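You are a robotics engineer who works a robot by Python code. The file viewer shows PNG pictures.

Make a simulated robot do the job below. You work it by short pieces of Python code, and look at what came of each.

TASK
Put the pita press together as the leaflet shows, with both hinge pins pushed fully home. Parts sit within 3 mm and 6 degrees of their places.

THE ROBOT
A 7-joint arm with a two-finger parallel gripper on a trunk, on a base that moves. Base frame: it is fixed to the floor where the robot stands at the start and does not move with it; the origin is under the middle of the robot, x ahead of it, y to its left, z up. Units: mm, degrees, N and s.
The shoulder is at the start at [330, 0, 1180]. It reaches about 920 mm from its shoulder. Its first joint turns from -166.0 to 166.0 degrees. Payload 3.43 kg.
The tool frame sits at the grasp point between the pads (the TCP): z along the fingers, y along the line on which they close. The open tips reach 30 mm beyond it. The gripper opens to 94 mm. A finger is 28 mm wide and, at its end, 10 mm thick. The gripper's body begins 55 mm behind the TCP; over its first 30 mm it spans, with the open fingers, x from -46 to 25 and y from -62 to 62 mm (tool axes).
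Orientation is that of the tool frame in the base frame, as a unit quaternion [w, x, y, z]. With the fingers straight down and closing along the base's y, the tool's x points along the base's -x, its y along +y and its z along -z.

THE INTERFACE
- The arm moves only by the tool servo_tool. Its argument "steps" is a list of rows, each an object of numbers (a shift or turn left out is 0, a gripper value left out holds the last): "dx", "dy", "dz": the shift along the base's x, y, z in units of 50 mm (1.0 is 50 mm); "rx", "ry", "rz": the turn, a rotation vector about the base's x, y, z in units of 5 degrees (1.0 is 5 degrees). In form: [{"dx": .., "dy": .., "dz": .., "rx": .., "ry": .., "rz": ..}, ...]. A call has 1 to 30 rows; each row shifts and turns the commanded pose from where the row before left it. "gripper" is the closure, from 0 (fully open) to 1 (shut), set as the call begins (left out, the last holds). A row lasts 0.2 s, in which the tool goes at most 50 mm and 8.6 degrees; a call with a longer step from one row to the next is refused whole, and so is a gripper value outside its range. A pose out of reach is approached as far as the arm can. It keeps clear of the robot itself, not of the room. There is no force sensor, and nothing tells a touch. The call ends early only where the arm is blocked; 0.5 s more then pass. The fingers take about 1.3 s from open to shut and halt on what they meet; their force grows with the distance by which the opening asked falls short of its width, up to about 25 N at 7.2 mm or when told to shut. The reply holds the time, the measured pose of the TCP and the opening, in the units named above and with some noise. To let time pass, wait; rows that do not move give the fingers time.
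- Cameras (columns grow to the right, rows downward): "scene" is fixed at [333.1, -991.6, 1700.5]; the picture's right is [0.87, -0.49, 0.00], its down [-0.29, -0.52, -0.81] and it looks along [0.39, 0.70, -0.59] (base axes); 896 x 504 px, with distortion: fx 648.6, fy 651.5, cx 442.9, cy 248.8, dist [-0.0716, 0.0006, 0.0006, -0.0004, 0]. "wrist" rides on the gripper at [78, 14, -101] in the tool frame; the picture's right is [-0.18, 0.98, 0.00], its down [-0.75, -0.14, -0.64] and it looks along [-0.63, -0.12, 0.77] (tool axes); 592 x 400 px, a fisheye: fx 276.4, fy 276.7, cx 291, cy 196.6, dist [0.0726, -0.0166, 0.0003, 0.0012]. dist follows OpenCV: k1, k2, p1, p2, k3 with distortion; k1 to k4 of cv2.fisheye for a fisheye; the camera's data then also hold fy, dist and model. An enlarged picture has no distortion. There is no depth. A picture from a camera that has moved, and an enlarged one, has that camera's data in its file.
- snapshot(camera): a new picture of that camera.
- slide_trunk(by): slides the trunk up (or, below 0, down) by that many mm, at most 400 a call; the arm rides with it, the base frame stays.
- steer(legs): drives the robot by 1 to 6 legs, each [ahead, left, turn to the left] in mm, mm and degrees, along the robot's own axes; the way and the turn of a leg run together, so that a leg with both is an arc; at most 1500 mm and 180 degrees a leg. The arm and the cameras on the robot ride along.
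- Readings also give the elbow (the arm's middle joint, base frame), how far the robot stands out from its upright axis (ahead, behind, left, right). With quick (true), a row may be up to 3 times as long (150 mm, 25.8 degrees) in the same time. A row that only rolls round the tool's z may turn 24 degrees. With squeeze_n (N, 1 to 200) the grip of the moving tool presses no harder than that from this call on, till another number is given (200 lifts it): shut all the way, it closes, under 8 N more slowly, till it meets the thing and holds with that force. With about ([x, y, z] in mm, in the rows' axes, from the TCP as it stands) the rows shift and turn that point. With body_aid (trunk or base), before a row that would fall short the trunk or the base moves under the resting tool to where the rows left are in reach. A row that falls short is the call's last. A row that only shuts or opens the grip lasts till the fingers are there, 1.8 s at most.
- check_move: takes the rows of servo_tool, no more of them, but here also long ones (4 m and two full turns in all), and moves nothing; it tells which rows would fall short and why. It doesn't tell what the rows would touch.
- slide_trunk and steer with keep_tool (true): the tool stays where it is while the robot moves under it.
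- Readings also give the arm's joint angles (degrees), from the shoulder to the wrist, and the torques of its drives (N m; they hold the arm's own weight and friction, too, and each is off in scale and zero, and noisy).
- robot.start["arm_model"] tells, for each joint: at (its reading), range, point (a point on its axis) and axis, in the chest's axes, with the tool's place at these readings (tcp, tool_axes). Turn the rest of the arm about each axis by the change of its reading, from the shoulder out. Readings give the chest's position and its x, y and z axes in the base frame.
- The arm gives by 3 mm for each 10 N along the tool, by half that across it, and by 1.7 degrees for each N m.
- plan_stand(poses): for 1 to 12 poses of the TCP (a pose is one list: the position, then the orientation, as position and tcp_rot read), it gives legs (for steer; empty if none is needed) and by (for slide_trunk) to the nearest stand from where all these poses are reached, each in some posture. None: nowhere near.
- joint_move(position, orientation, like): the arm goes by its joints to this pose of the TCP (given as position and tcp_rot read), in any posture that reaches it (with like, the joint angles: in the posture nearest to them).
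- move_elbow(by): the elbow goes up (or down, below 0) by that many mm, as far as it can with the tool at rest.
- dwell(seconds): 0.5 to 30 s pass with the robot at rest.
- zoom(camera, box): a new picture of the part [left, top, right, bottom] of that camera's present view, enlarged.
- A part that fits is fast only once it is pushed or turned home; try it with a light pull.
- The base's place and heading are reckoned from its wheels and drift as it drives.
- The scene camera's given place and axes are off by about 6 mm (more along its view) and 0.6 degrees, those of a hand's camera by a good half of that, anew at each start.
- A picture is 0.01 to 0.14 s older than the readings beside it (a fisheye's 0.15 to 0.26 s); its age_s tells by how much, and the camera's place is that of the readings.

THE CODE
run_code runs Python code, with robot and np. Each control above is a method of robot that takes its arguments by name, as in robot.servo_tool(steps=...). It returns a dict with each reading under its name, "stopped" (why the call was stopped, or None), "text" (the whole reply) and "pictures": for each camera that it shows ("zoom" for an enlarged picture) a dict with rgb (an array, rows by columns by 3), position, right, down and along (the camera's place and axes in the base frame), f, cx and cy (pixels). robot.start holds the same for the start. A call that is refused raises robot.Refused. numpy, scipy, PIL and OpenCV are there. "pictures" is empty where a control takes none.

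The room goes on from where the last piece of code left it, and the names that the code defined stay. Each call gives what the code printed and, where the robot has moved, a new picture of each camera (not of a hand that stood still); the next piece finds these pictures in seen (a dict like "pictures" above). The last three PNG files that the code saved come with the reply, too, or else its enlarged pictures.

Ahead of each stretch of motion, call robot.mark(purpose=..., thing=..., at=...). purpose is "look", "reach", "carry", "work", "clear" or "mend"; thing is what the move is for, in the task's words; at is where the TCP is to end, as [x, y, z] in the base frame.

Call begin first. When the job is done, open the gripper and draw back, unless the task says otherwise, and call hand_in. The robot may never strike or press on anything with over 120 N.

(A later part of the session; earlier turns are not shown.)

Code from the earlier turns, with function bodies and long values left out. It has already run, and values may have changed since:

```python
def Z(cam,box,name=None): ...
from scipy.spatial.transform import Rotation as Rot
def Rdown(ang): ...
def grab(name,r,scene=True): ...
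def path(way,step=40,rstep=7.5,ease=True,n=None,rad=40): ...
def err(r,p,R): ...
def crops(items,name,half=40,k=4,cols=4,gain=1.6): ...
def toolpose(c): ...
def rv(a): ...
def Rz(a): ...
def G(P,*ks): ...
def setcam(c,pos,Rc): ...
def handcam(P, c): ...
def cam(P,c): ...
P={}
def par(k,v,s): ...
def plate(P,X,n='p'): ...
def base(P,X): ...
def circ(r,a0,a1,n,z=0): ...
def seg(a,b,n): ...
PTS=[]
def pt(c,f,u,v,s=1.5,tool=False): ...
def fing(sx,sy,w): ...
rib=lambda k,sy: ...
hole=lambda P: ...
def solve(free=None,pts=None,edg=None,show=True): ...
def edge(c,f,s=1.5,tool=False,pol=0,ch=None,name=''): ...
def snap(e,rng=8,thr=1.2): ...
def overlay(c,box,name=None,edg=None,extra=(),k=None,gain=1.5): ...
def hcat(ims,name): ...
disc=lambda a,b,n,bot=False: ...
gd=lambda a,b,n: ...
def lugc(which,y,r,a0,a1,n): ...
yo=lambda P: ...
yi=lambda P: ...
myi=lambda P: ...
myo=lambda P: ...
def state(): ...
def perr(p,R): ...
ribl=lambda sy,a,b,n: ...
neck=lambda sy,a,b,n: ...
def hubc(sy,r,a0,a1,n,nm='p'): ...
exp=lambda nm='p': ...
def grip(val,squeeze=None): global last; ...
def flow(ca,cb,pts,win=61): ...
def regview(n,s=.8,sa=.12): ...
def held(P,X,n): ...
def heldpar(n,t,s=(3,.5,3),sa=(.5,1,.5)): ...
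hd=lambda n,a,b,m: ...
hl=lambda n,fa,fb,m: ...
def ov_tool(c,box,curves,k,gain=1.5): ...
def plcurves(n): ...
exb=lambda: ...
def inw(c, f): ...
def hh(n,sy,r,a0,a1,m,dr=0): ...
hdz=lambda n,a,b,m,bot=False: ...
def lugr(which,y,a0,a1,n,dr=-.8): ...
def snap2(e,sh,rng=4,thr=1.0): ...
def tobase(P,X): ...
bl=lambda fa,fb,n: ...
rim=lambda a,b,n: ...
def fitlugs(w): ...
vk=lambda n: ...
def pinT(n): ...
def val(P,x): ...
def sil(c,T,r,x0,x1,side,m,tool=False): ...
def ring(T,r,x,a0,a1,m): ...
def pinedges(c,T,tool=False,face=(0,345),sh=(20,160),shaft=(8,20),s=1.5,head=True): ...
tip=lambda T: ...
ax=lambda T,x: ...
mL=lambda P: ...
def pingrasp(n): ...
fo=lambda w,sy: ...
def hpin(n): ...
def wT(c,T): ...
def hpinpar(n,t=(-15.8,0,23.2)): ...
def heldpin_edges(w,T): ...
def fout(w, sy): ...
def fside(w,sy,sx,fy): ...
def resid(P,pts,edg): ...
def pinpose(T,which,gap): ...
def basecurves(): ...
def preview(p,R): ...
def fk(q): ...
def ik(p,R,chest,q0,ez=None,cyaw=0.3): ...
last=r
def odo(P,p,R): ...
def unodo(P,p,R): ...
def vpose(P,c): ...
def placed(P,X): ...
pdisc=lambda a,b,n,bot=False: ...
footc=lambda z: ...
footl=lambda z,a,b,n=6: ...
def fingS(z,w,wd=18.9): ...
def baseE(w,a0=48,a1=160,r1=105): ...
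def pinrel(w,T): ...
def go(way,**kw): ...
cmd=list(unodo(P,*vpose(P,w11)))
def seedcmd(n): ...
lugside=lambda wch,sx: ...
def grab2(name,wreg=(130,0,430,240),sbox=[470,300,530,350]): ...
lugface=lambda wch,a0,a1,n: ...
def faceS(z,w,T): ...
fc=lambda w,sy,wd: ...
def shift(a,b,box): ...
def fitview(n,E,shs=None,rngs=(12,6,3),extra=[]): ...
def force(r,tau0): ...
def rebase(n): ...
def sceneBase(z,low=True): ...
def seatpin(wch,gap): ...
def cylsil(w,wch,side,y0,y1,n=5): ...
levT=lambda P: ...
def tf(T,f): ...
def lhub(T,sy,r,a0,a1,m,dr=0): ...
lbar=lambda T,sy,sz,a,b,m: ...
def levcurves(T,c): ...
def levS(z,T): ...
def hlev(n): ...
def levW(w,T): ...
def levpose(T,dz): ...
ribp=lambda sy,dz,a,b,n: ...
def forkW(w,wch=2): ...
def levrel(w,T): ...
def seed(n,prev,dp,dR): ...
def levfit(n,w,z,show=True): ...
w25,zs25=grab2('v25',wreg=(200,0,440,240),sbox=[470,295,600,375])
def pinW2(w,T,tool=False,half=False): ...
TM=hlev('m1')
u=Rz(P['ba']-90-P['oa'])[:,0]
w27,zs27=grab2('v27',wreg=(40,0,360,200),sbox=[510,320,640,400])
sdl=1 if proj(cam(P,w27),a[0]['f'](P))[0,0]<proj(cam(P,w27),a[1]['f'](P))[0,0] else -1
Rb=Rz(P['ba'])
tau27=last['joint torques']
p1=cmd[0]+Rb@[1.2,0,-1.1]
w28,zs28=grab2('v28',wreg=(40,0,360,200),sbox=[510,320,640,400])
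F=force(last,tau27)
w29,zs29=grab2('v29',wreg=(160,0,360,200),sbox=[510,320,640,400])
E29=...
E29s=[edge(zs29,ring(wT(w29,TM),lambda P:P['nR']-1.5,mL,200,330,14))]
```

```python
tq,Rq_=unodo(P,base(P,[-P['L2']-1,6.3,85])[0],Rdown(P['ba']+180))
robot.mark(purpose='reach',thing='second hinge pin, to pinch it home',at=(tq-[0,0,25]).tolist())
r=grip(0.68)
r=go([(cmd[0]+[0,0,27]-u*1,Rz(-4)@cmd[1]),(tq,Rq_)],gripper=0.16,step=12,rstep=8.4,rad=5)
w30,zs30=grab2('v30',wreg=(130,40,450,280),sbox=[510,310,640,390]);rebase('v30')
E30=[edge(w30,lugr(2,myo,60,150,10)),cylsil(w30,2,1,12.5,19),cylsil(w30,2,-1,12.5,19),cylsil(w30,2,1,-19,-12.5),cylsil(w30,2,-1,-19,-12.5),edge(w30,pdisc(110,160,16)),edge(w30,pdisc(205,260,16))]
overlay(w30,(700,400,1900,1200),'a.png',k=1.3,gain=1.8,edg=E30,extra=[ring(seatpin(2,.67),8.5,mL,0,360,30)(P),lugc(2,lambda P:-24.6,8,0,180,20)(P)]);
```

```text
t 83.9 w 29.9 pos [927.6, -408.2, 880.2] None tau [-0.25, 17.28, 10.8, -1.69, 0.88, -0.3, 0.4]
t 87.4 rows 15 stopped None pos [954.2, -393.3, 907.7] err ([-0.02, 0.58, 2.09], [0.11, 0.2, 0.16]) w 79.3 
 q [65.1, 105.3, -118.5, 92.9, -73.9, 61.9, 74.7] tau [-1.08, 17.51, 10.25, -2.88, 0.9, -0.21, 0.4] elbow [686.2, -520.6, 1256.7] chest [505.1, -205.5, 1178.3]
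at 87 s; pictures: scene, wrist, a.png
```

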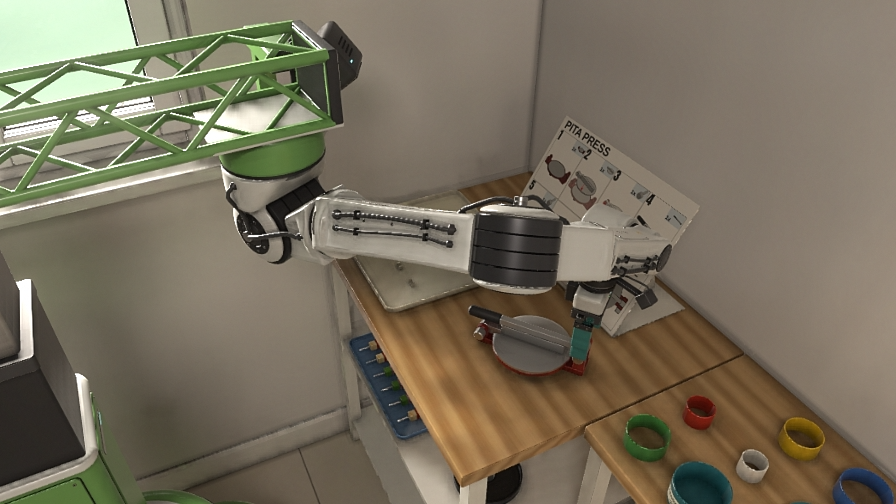

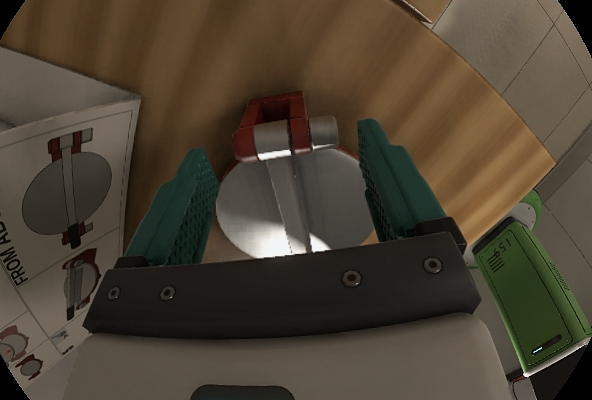

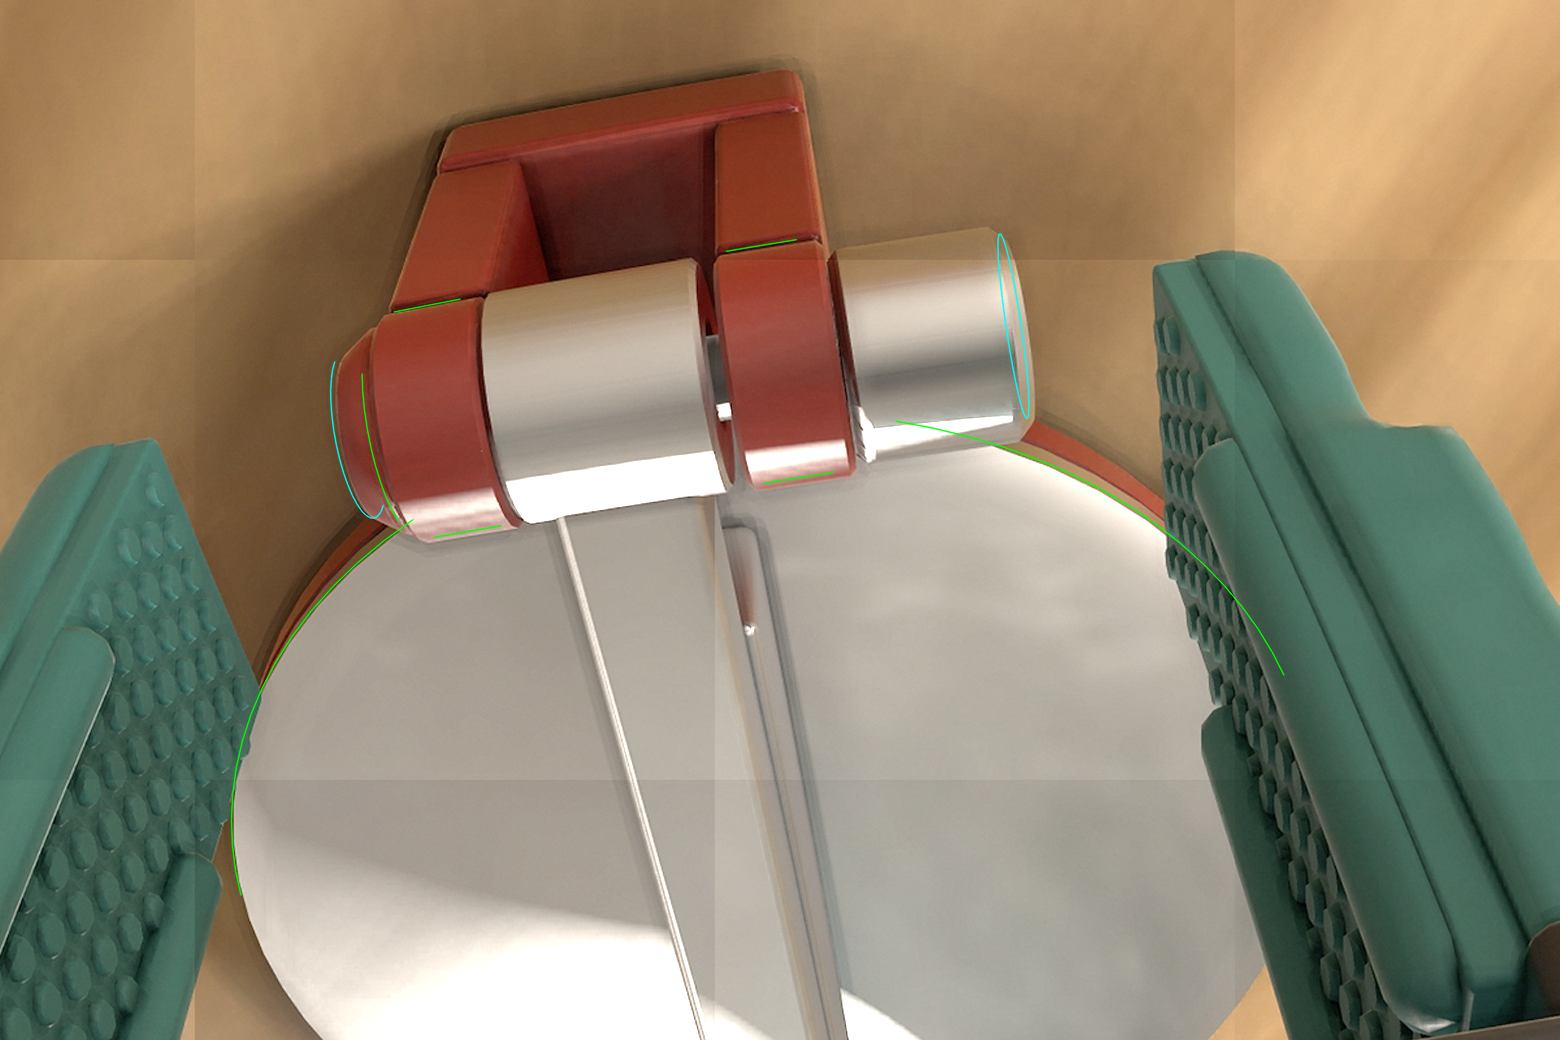

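```python
E30=E30[:5]+[edge(w30,pdisc(126,144,8)),edge(w30,pdisc(212,260,16))]
for e,sh in zip(E30,[(6,0),(3,2),(3,2),(3,2),(3,2),(2,2),(2,0)]):snap2(e,sh,4)
solve(free=vk('v30'),pts=PTS[:1],edg=E30,show=False)
p,R=vpose(P,w30);q=tobase(P,p)[0];print(q,np.degrees(Rot.from_matrix(R@Rdown(P['ba']+180).T).as_rotvec()))
d=Rb@(np.array([-96.8,6.3,59.6])-q);print(d)
robot.mark(purpose='work',thing='second hinge pin',at=(cmd[0]+d).tolist())
r=go([(cmd[0]+d,cmd[1])],n=3)
r=grip(1.0)
w31,zs31=grab2('v31',wreg=(190,90,390,230),sbox=[510,310,640,390]);rebase('v31')
overlay(w31,(800,500,1650,1050),'a.png',k=1.8,gain=1.8,edg=[]);
```

```text
[-97.79   5.2   87.14] [0.07 0.12 0.43]
[ -1.47   0.2  -27.54]
t 88.3 rows 3 stopped None pos [952.4, -393.9, 879.8] err ([-0.35, -0.22, 1.73], [0.21, 0.15, 0.16]) w 79.3 
 q [64.4, 102.9, -120.5, 92.2, -76.0, 60.0, 75.3] tau [0.23, 18.88, 10.25, -1.7, 0.86, -0.28, 0.42] elbow [691.0, -521.3, 1244.7] chest [505.1, -205.5, 1178.3]
t 93.5 w 61.5 pos [953.8, -393.1, 878.5] None tau [1.05, 18.35, 8.99, -1.73, 0.74, 0.48, 0.37]
at 94 s; pictures: scene, wrist, a.png
```

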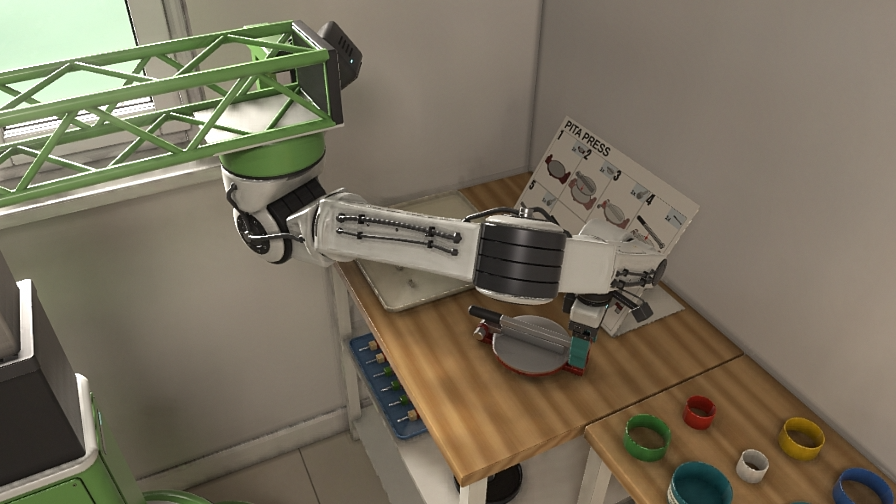

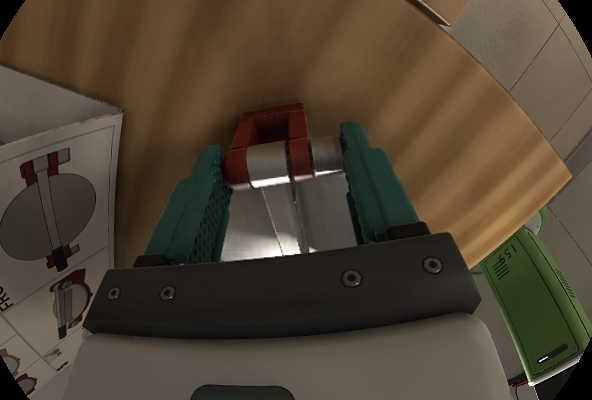

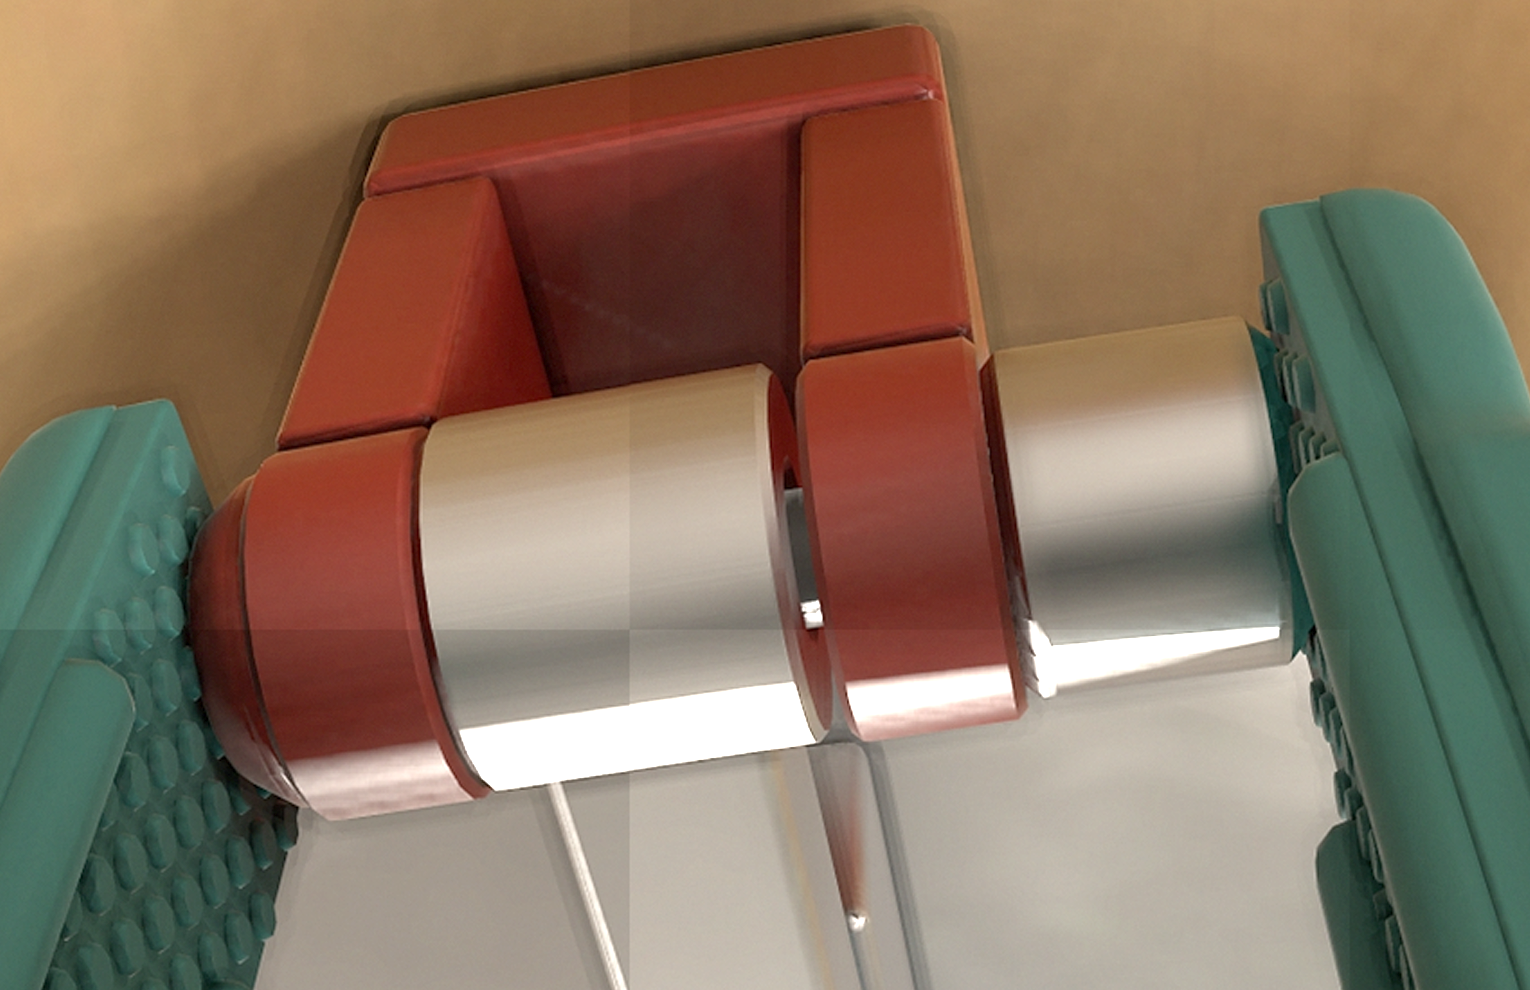

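```python
end=cmd[0]+[-25,15,130]
robot.mark(purpose='clear',thing='pita press',at=end.tolist())
r=grip(0.15)
r=go([(cmd[0]+[0,0,50],cmd[1]),(end,cmd[1])],gripper=0.0,step=30,rad=20)
w32,zs32=grab2('v32',wreg=(180,0,420,240),sbox=[465,295,600,380]);rebase('v32')
zs32b=Z('scene',[470,295,600,375])
print('since lever placed: low fork+pin',shift(zs25,zs32b,(40,170,170,300)),'high fork',shift(zs25,zs32b,(740,330,830,500)),'handle',shift(zs25,zs32b,(10,40,240,170)))
overlay(zs32,(0,0,896,506),'b.png',k=1.6,extra=[ring(seatpin(k,.67),8.5,mL,0,360,30)(P) for k in(1,2)])
overlay(w32,(700,0,1900,1200),'a.png',k=1.1,gain=1.6,edg=[]);
```

```text
t 95.0 w 79.8 pos [952.3, -393.9, 880.8] None tau [0.15, 18.77, 10.62, -2.26, 0.99, -0.18, 0.43]
t 96.8 rows 7 stopped None pos [926.0, -378.0, 1010.4] err ([-1.75, 0.68, 2.33], [0.05, 0.1, 0.06]) w 93.5 
 q [72.3, 110.8, -104.3, 100.6, -71.1, 73.1, 77.8] tau [-0.68, 17.01, 10.69, -3.26, 1.14, -0.08, 0.32] elbow [649.3, -527.6, 1299.0] chest [505.4, -204.7, 1176.2]
since lever placed: low fork+pin [0.32 0.51] high fork [-0.2  -0.07] handle [-0.05  0.3 ]
at 97 s; pictures: scene, wrist, b.png, a.png
```

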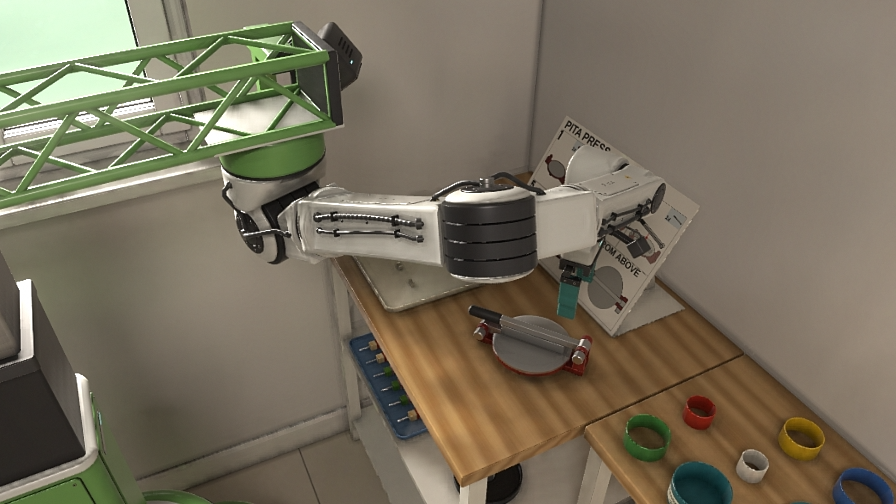

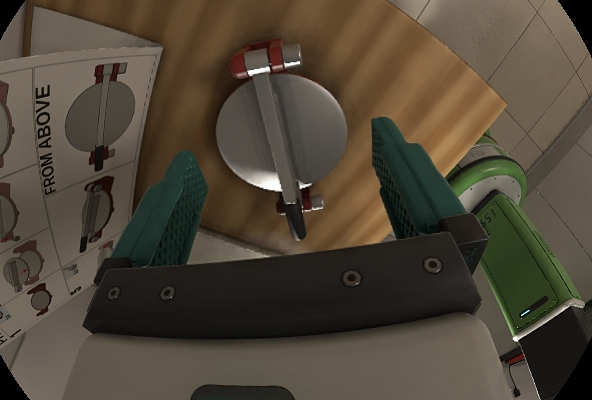

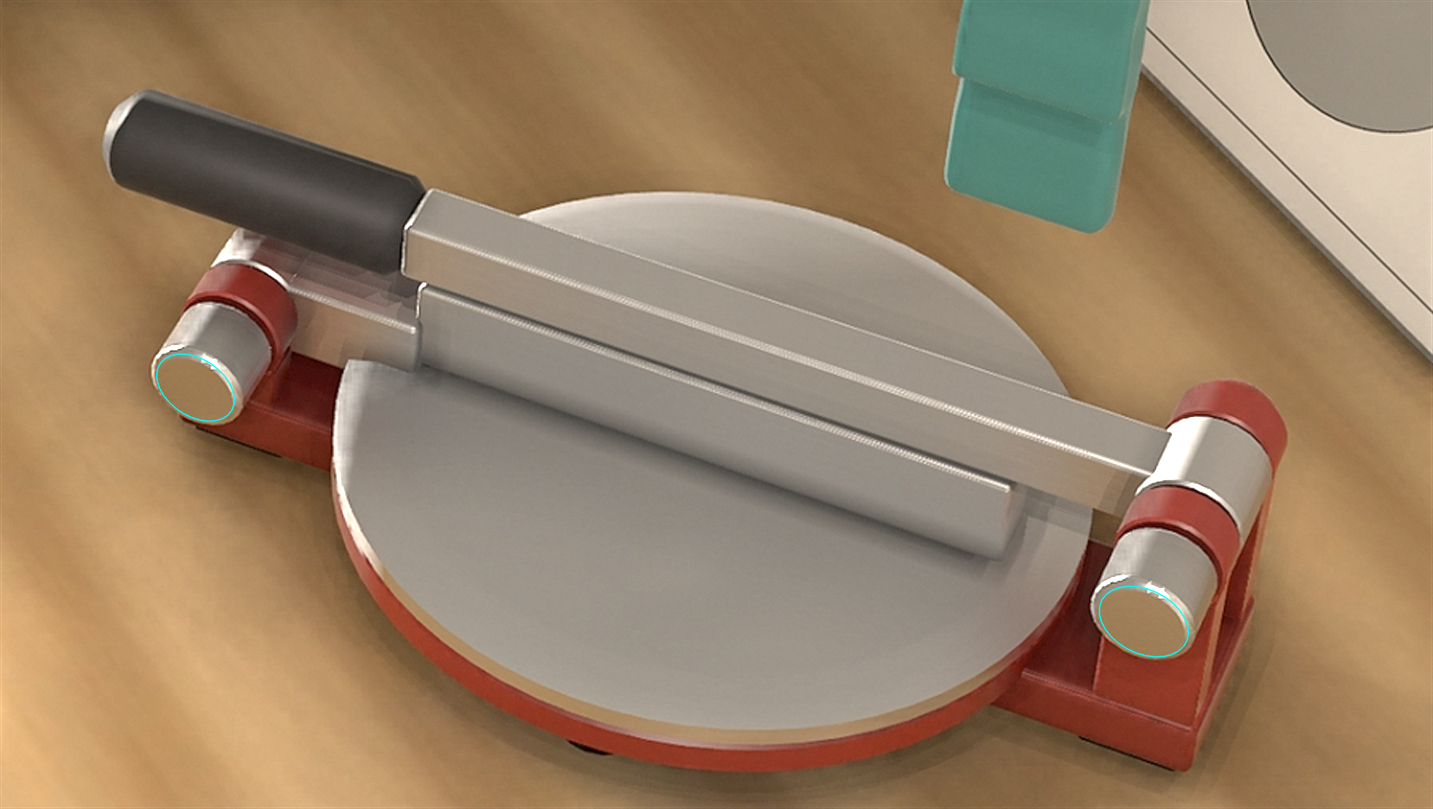

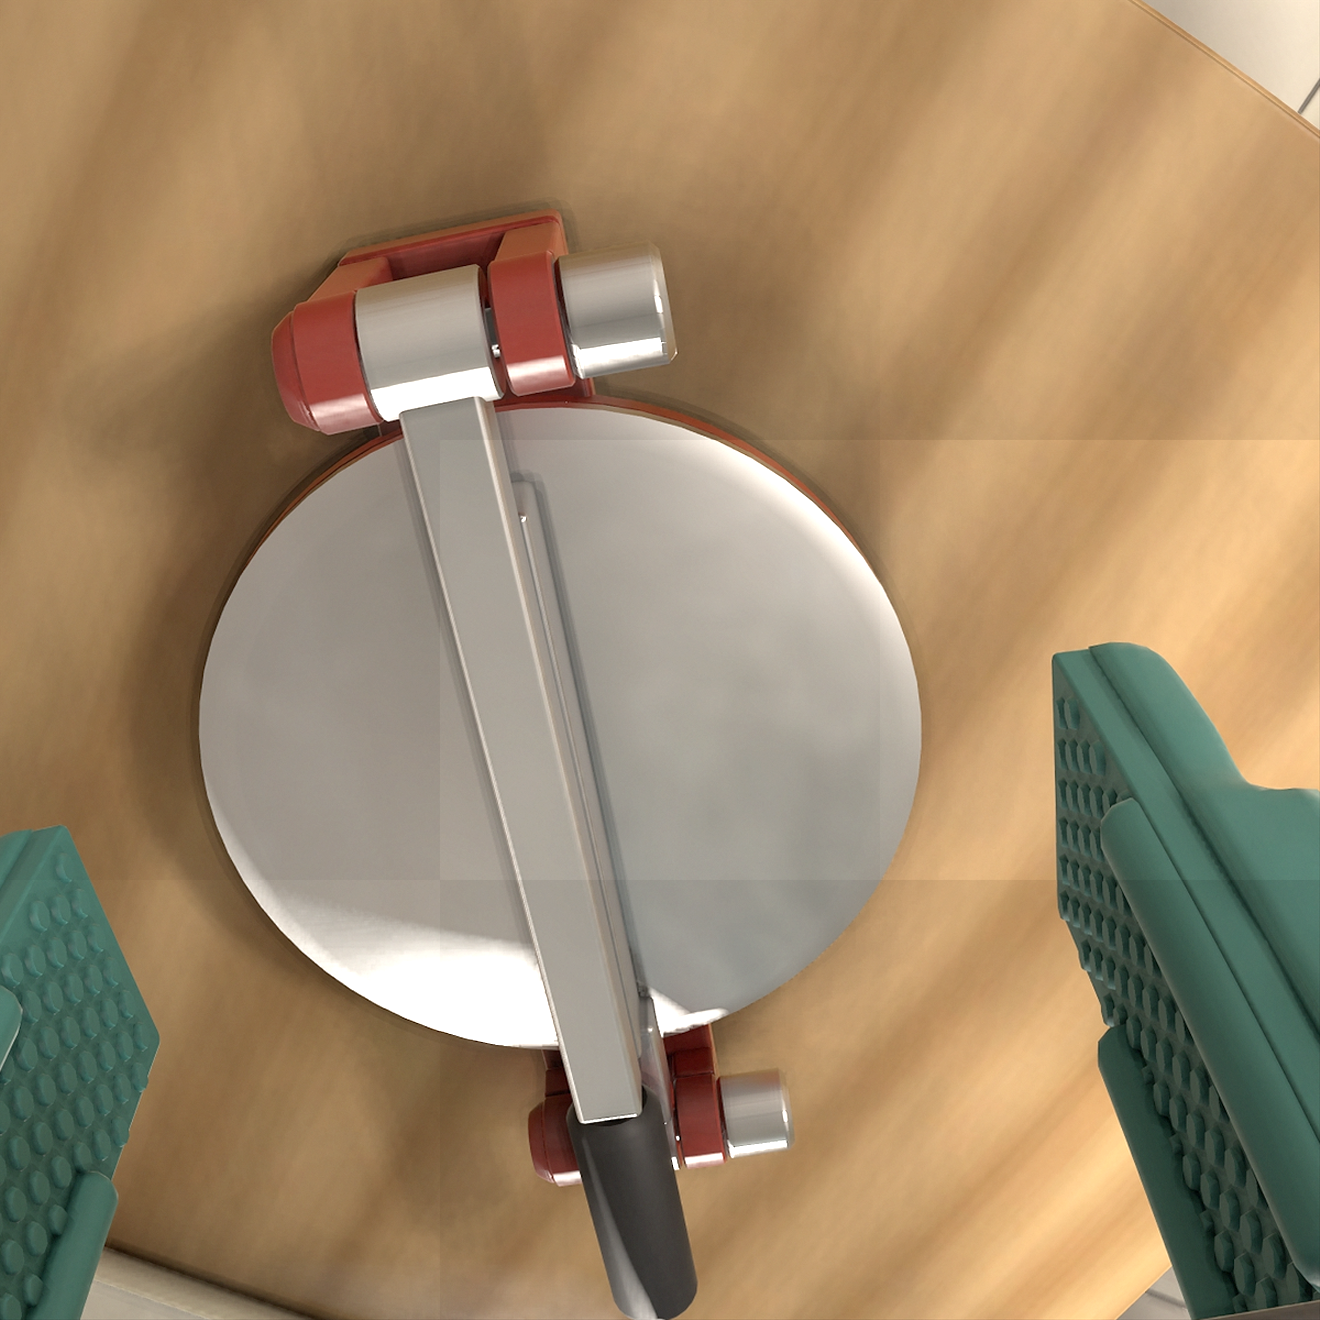

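```python
a=Z('wrist',[262,30,318,86]);b=Z('wrist',[290,180,338,228])
hcat([np.clip(x['rgb']*1.5,0,255).astype(np.uint8) for x in(a,b)],'a.png')
```

```text
at 97 s; pictures: a.png
```

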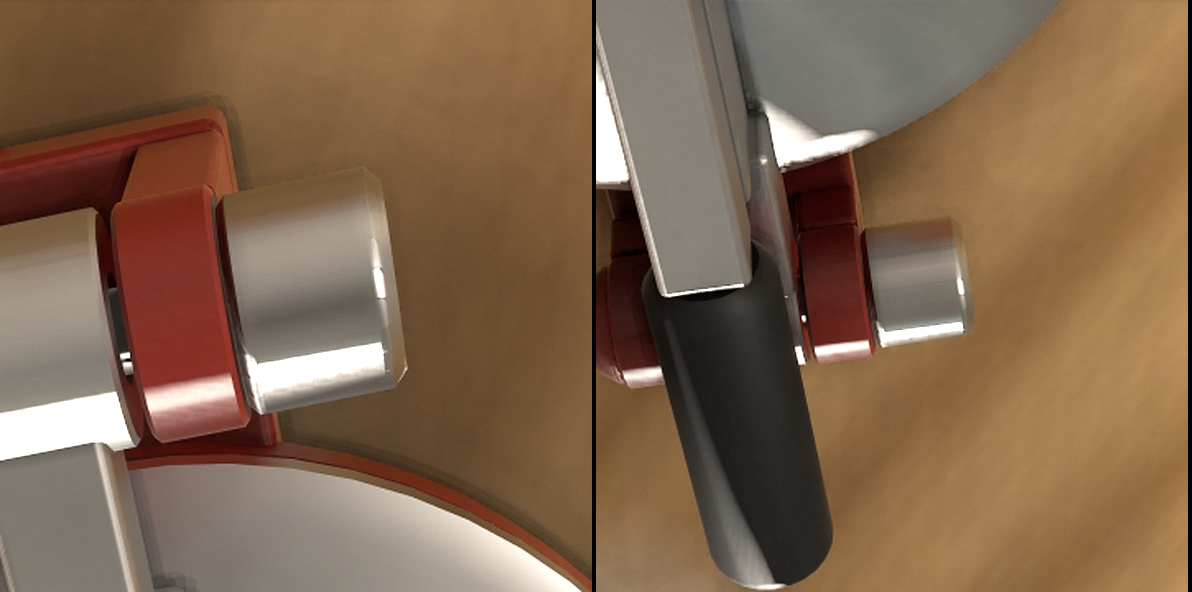

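Request:
hand_in()

```text
Handed in.
```

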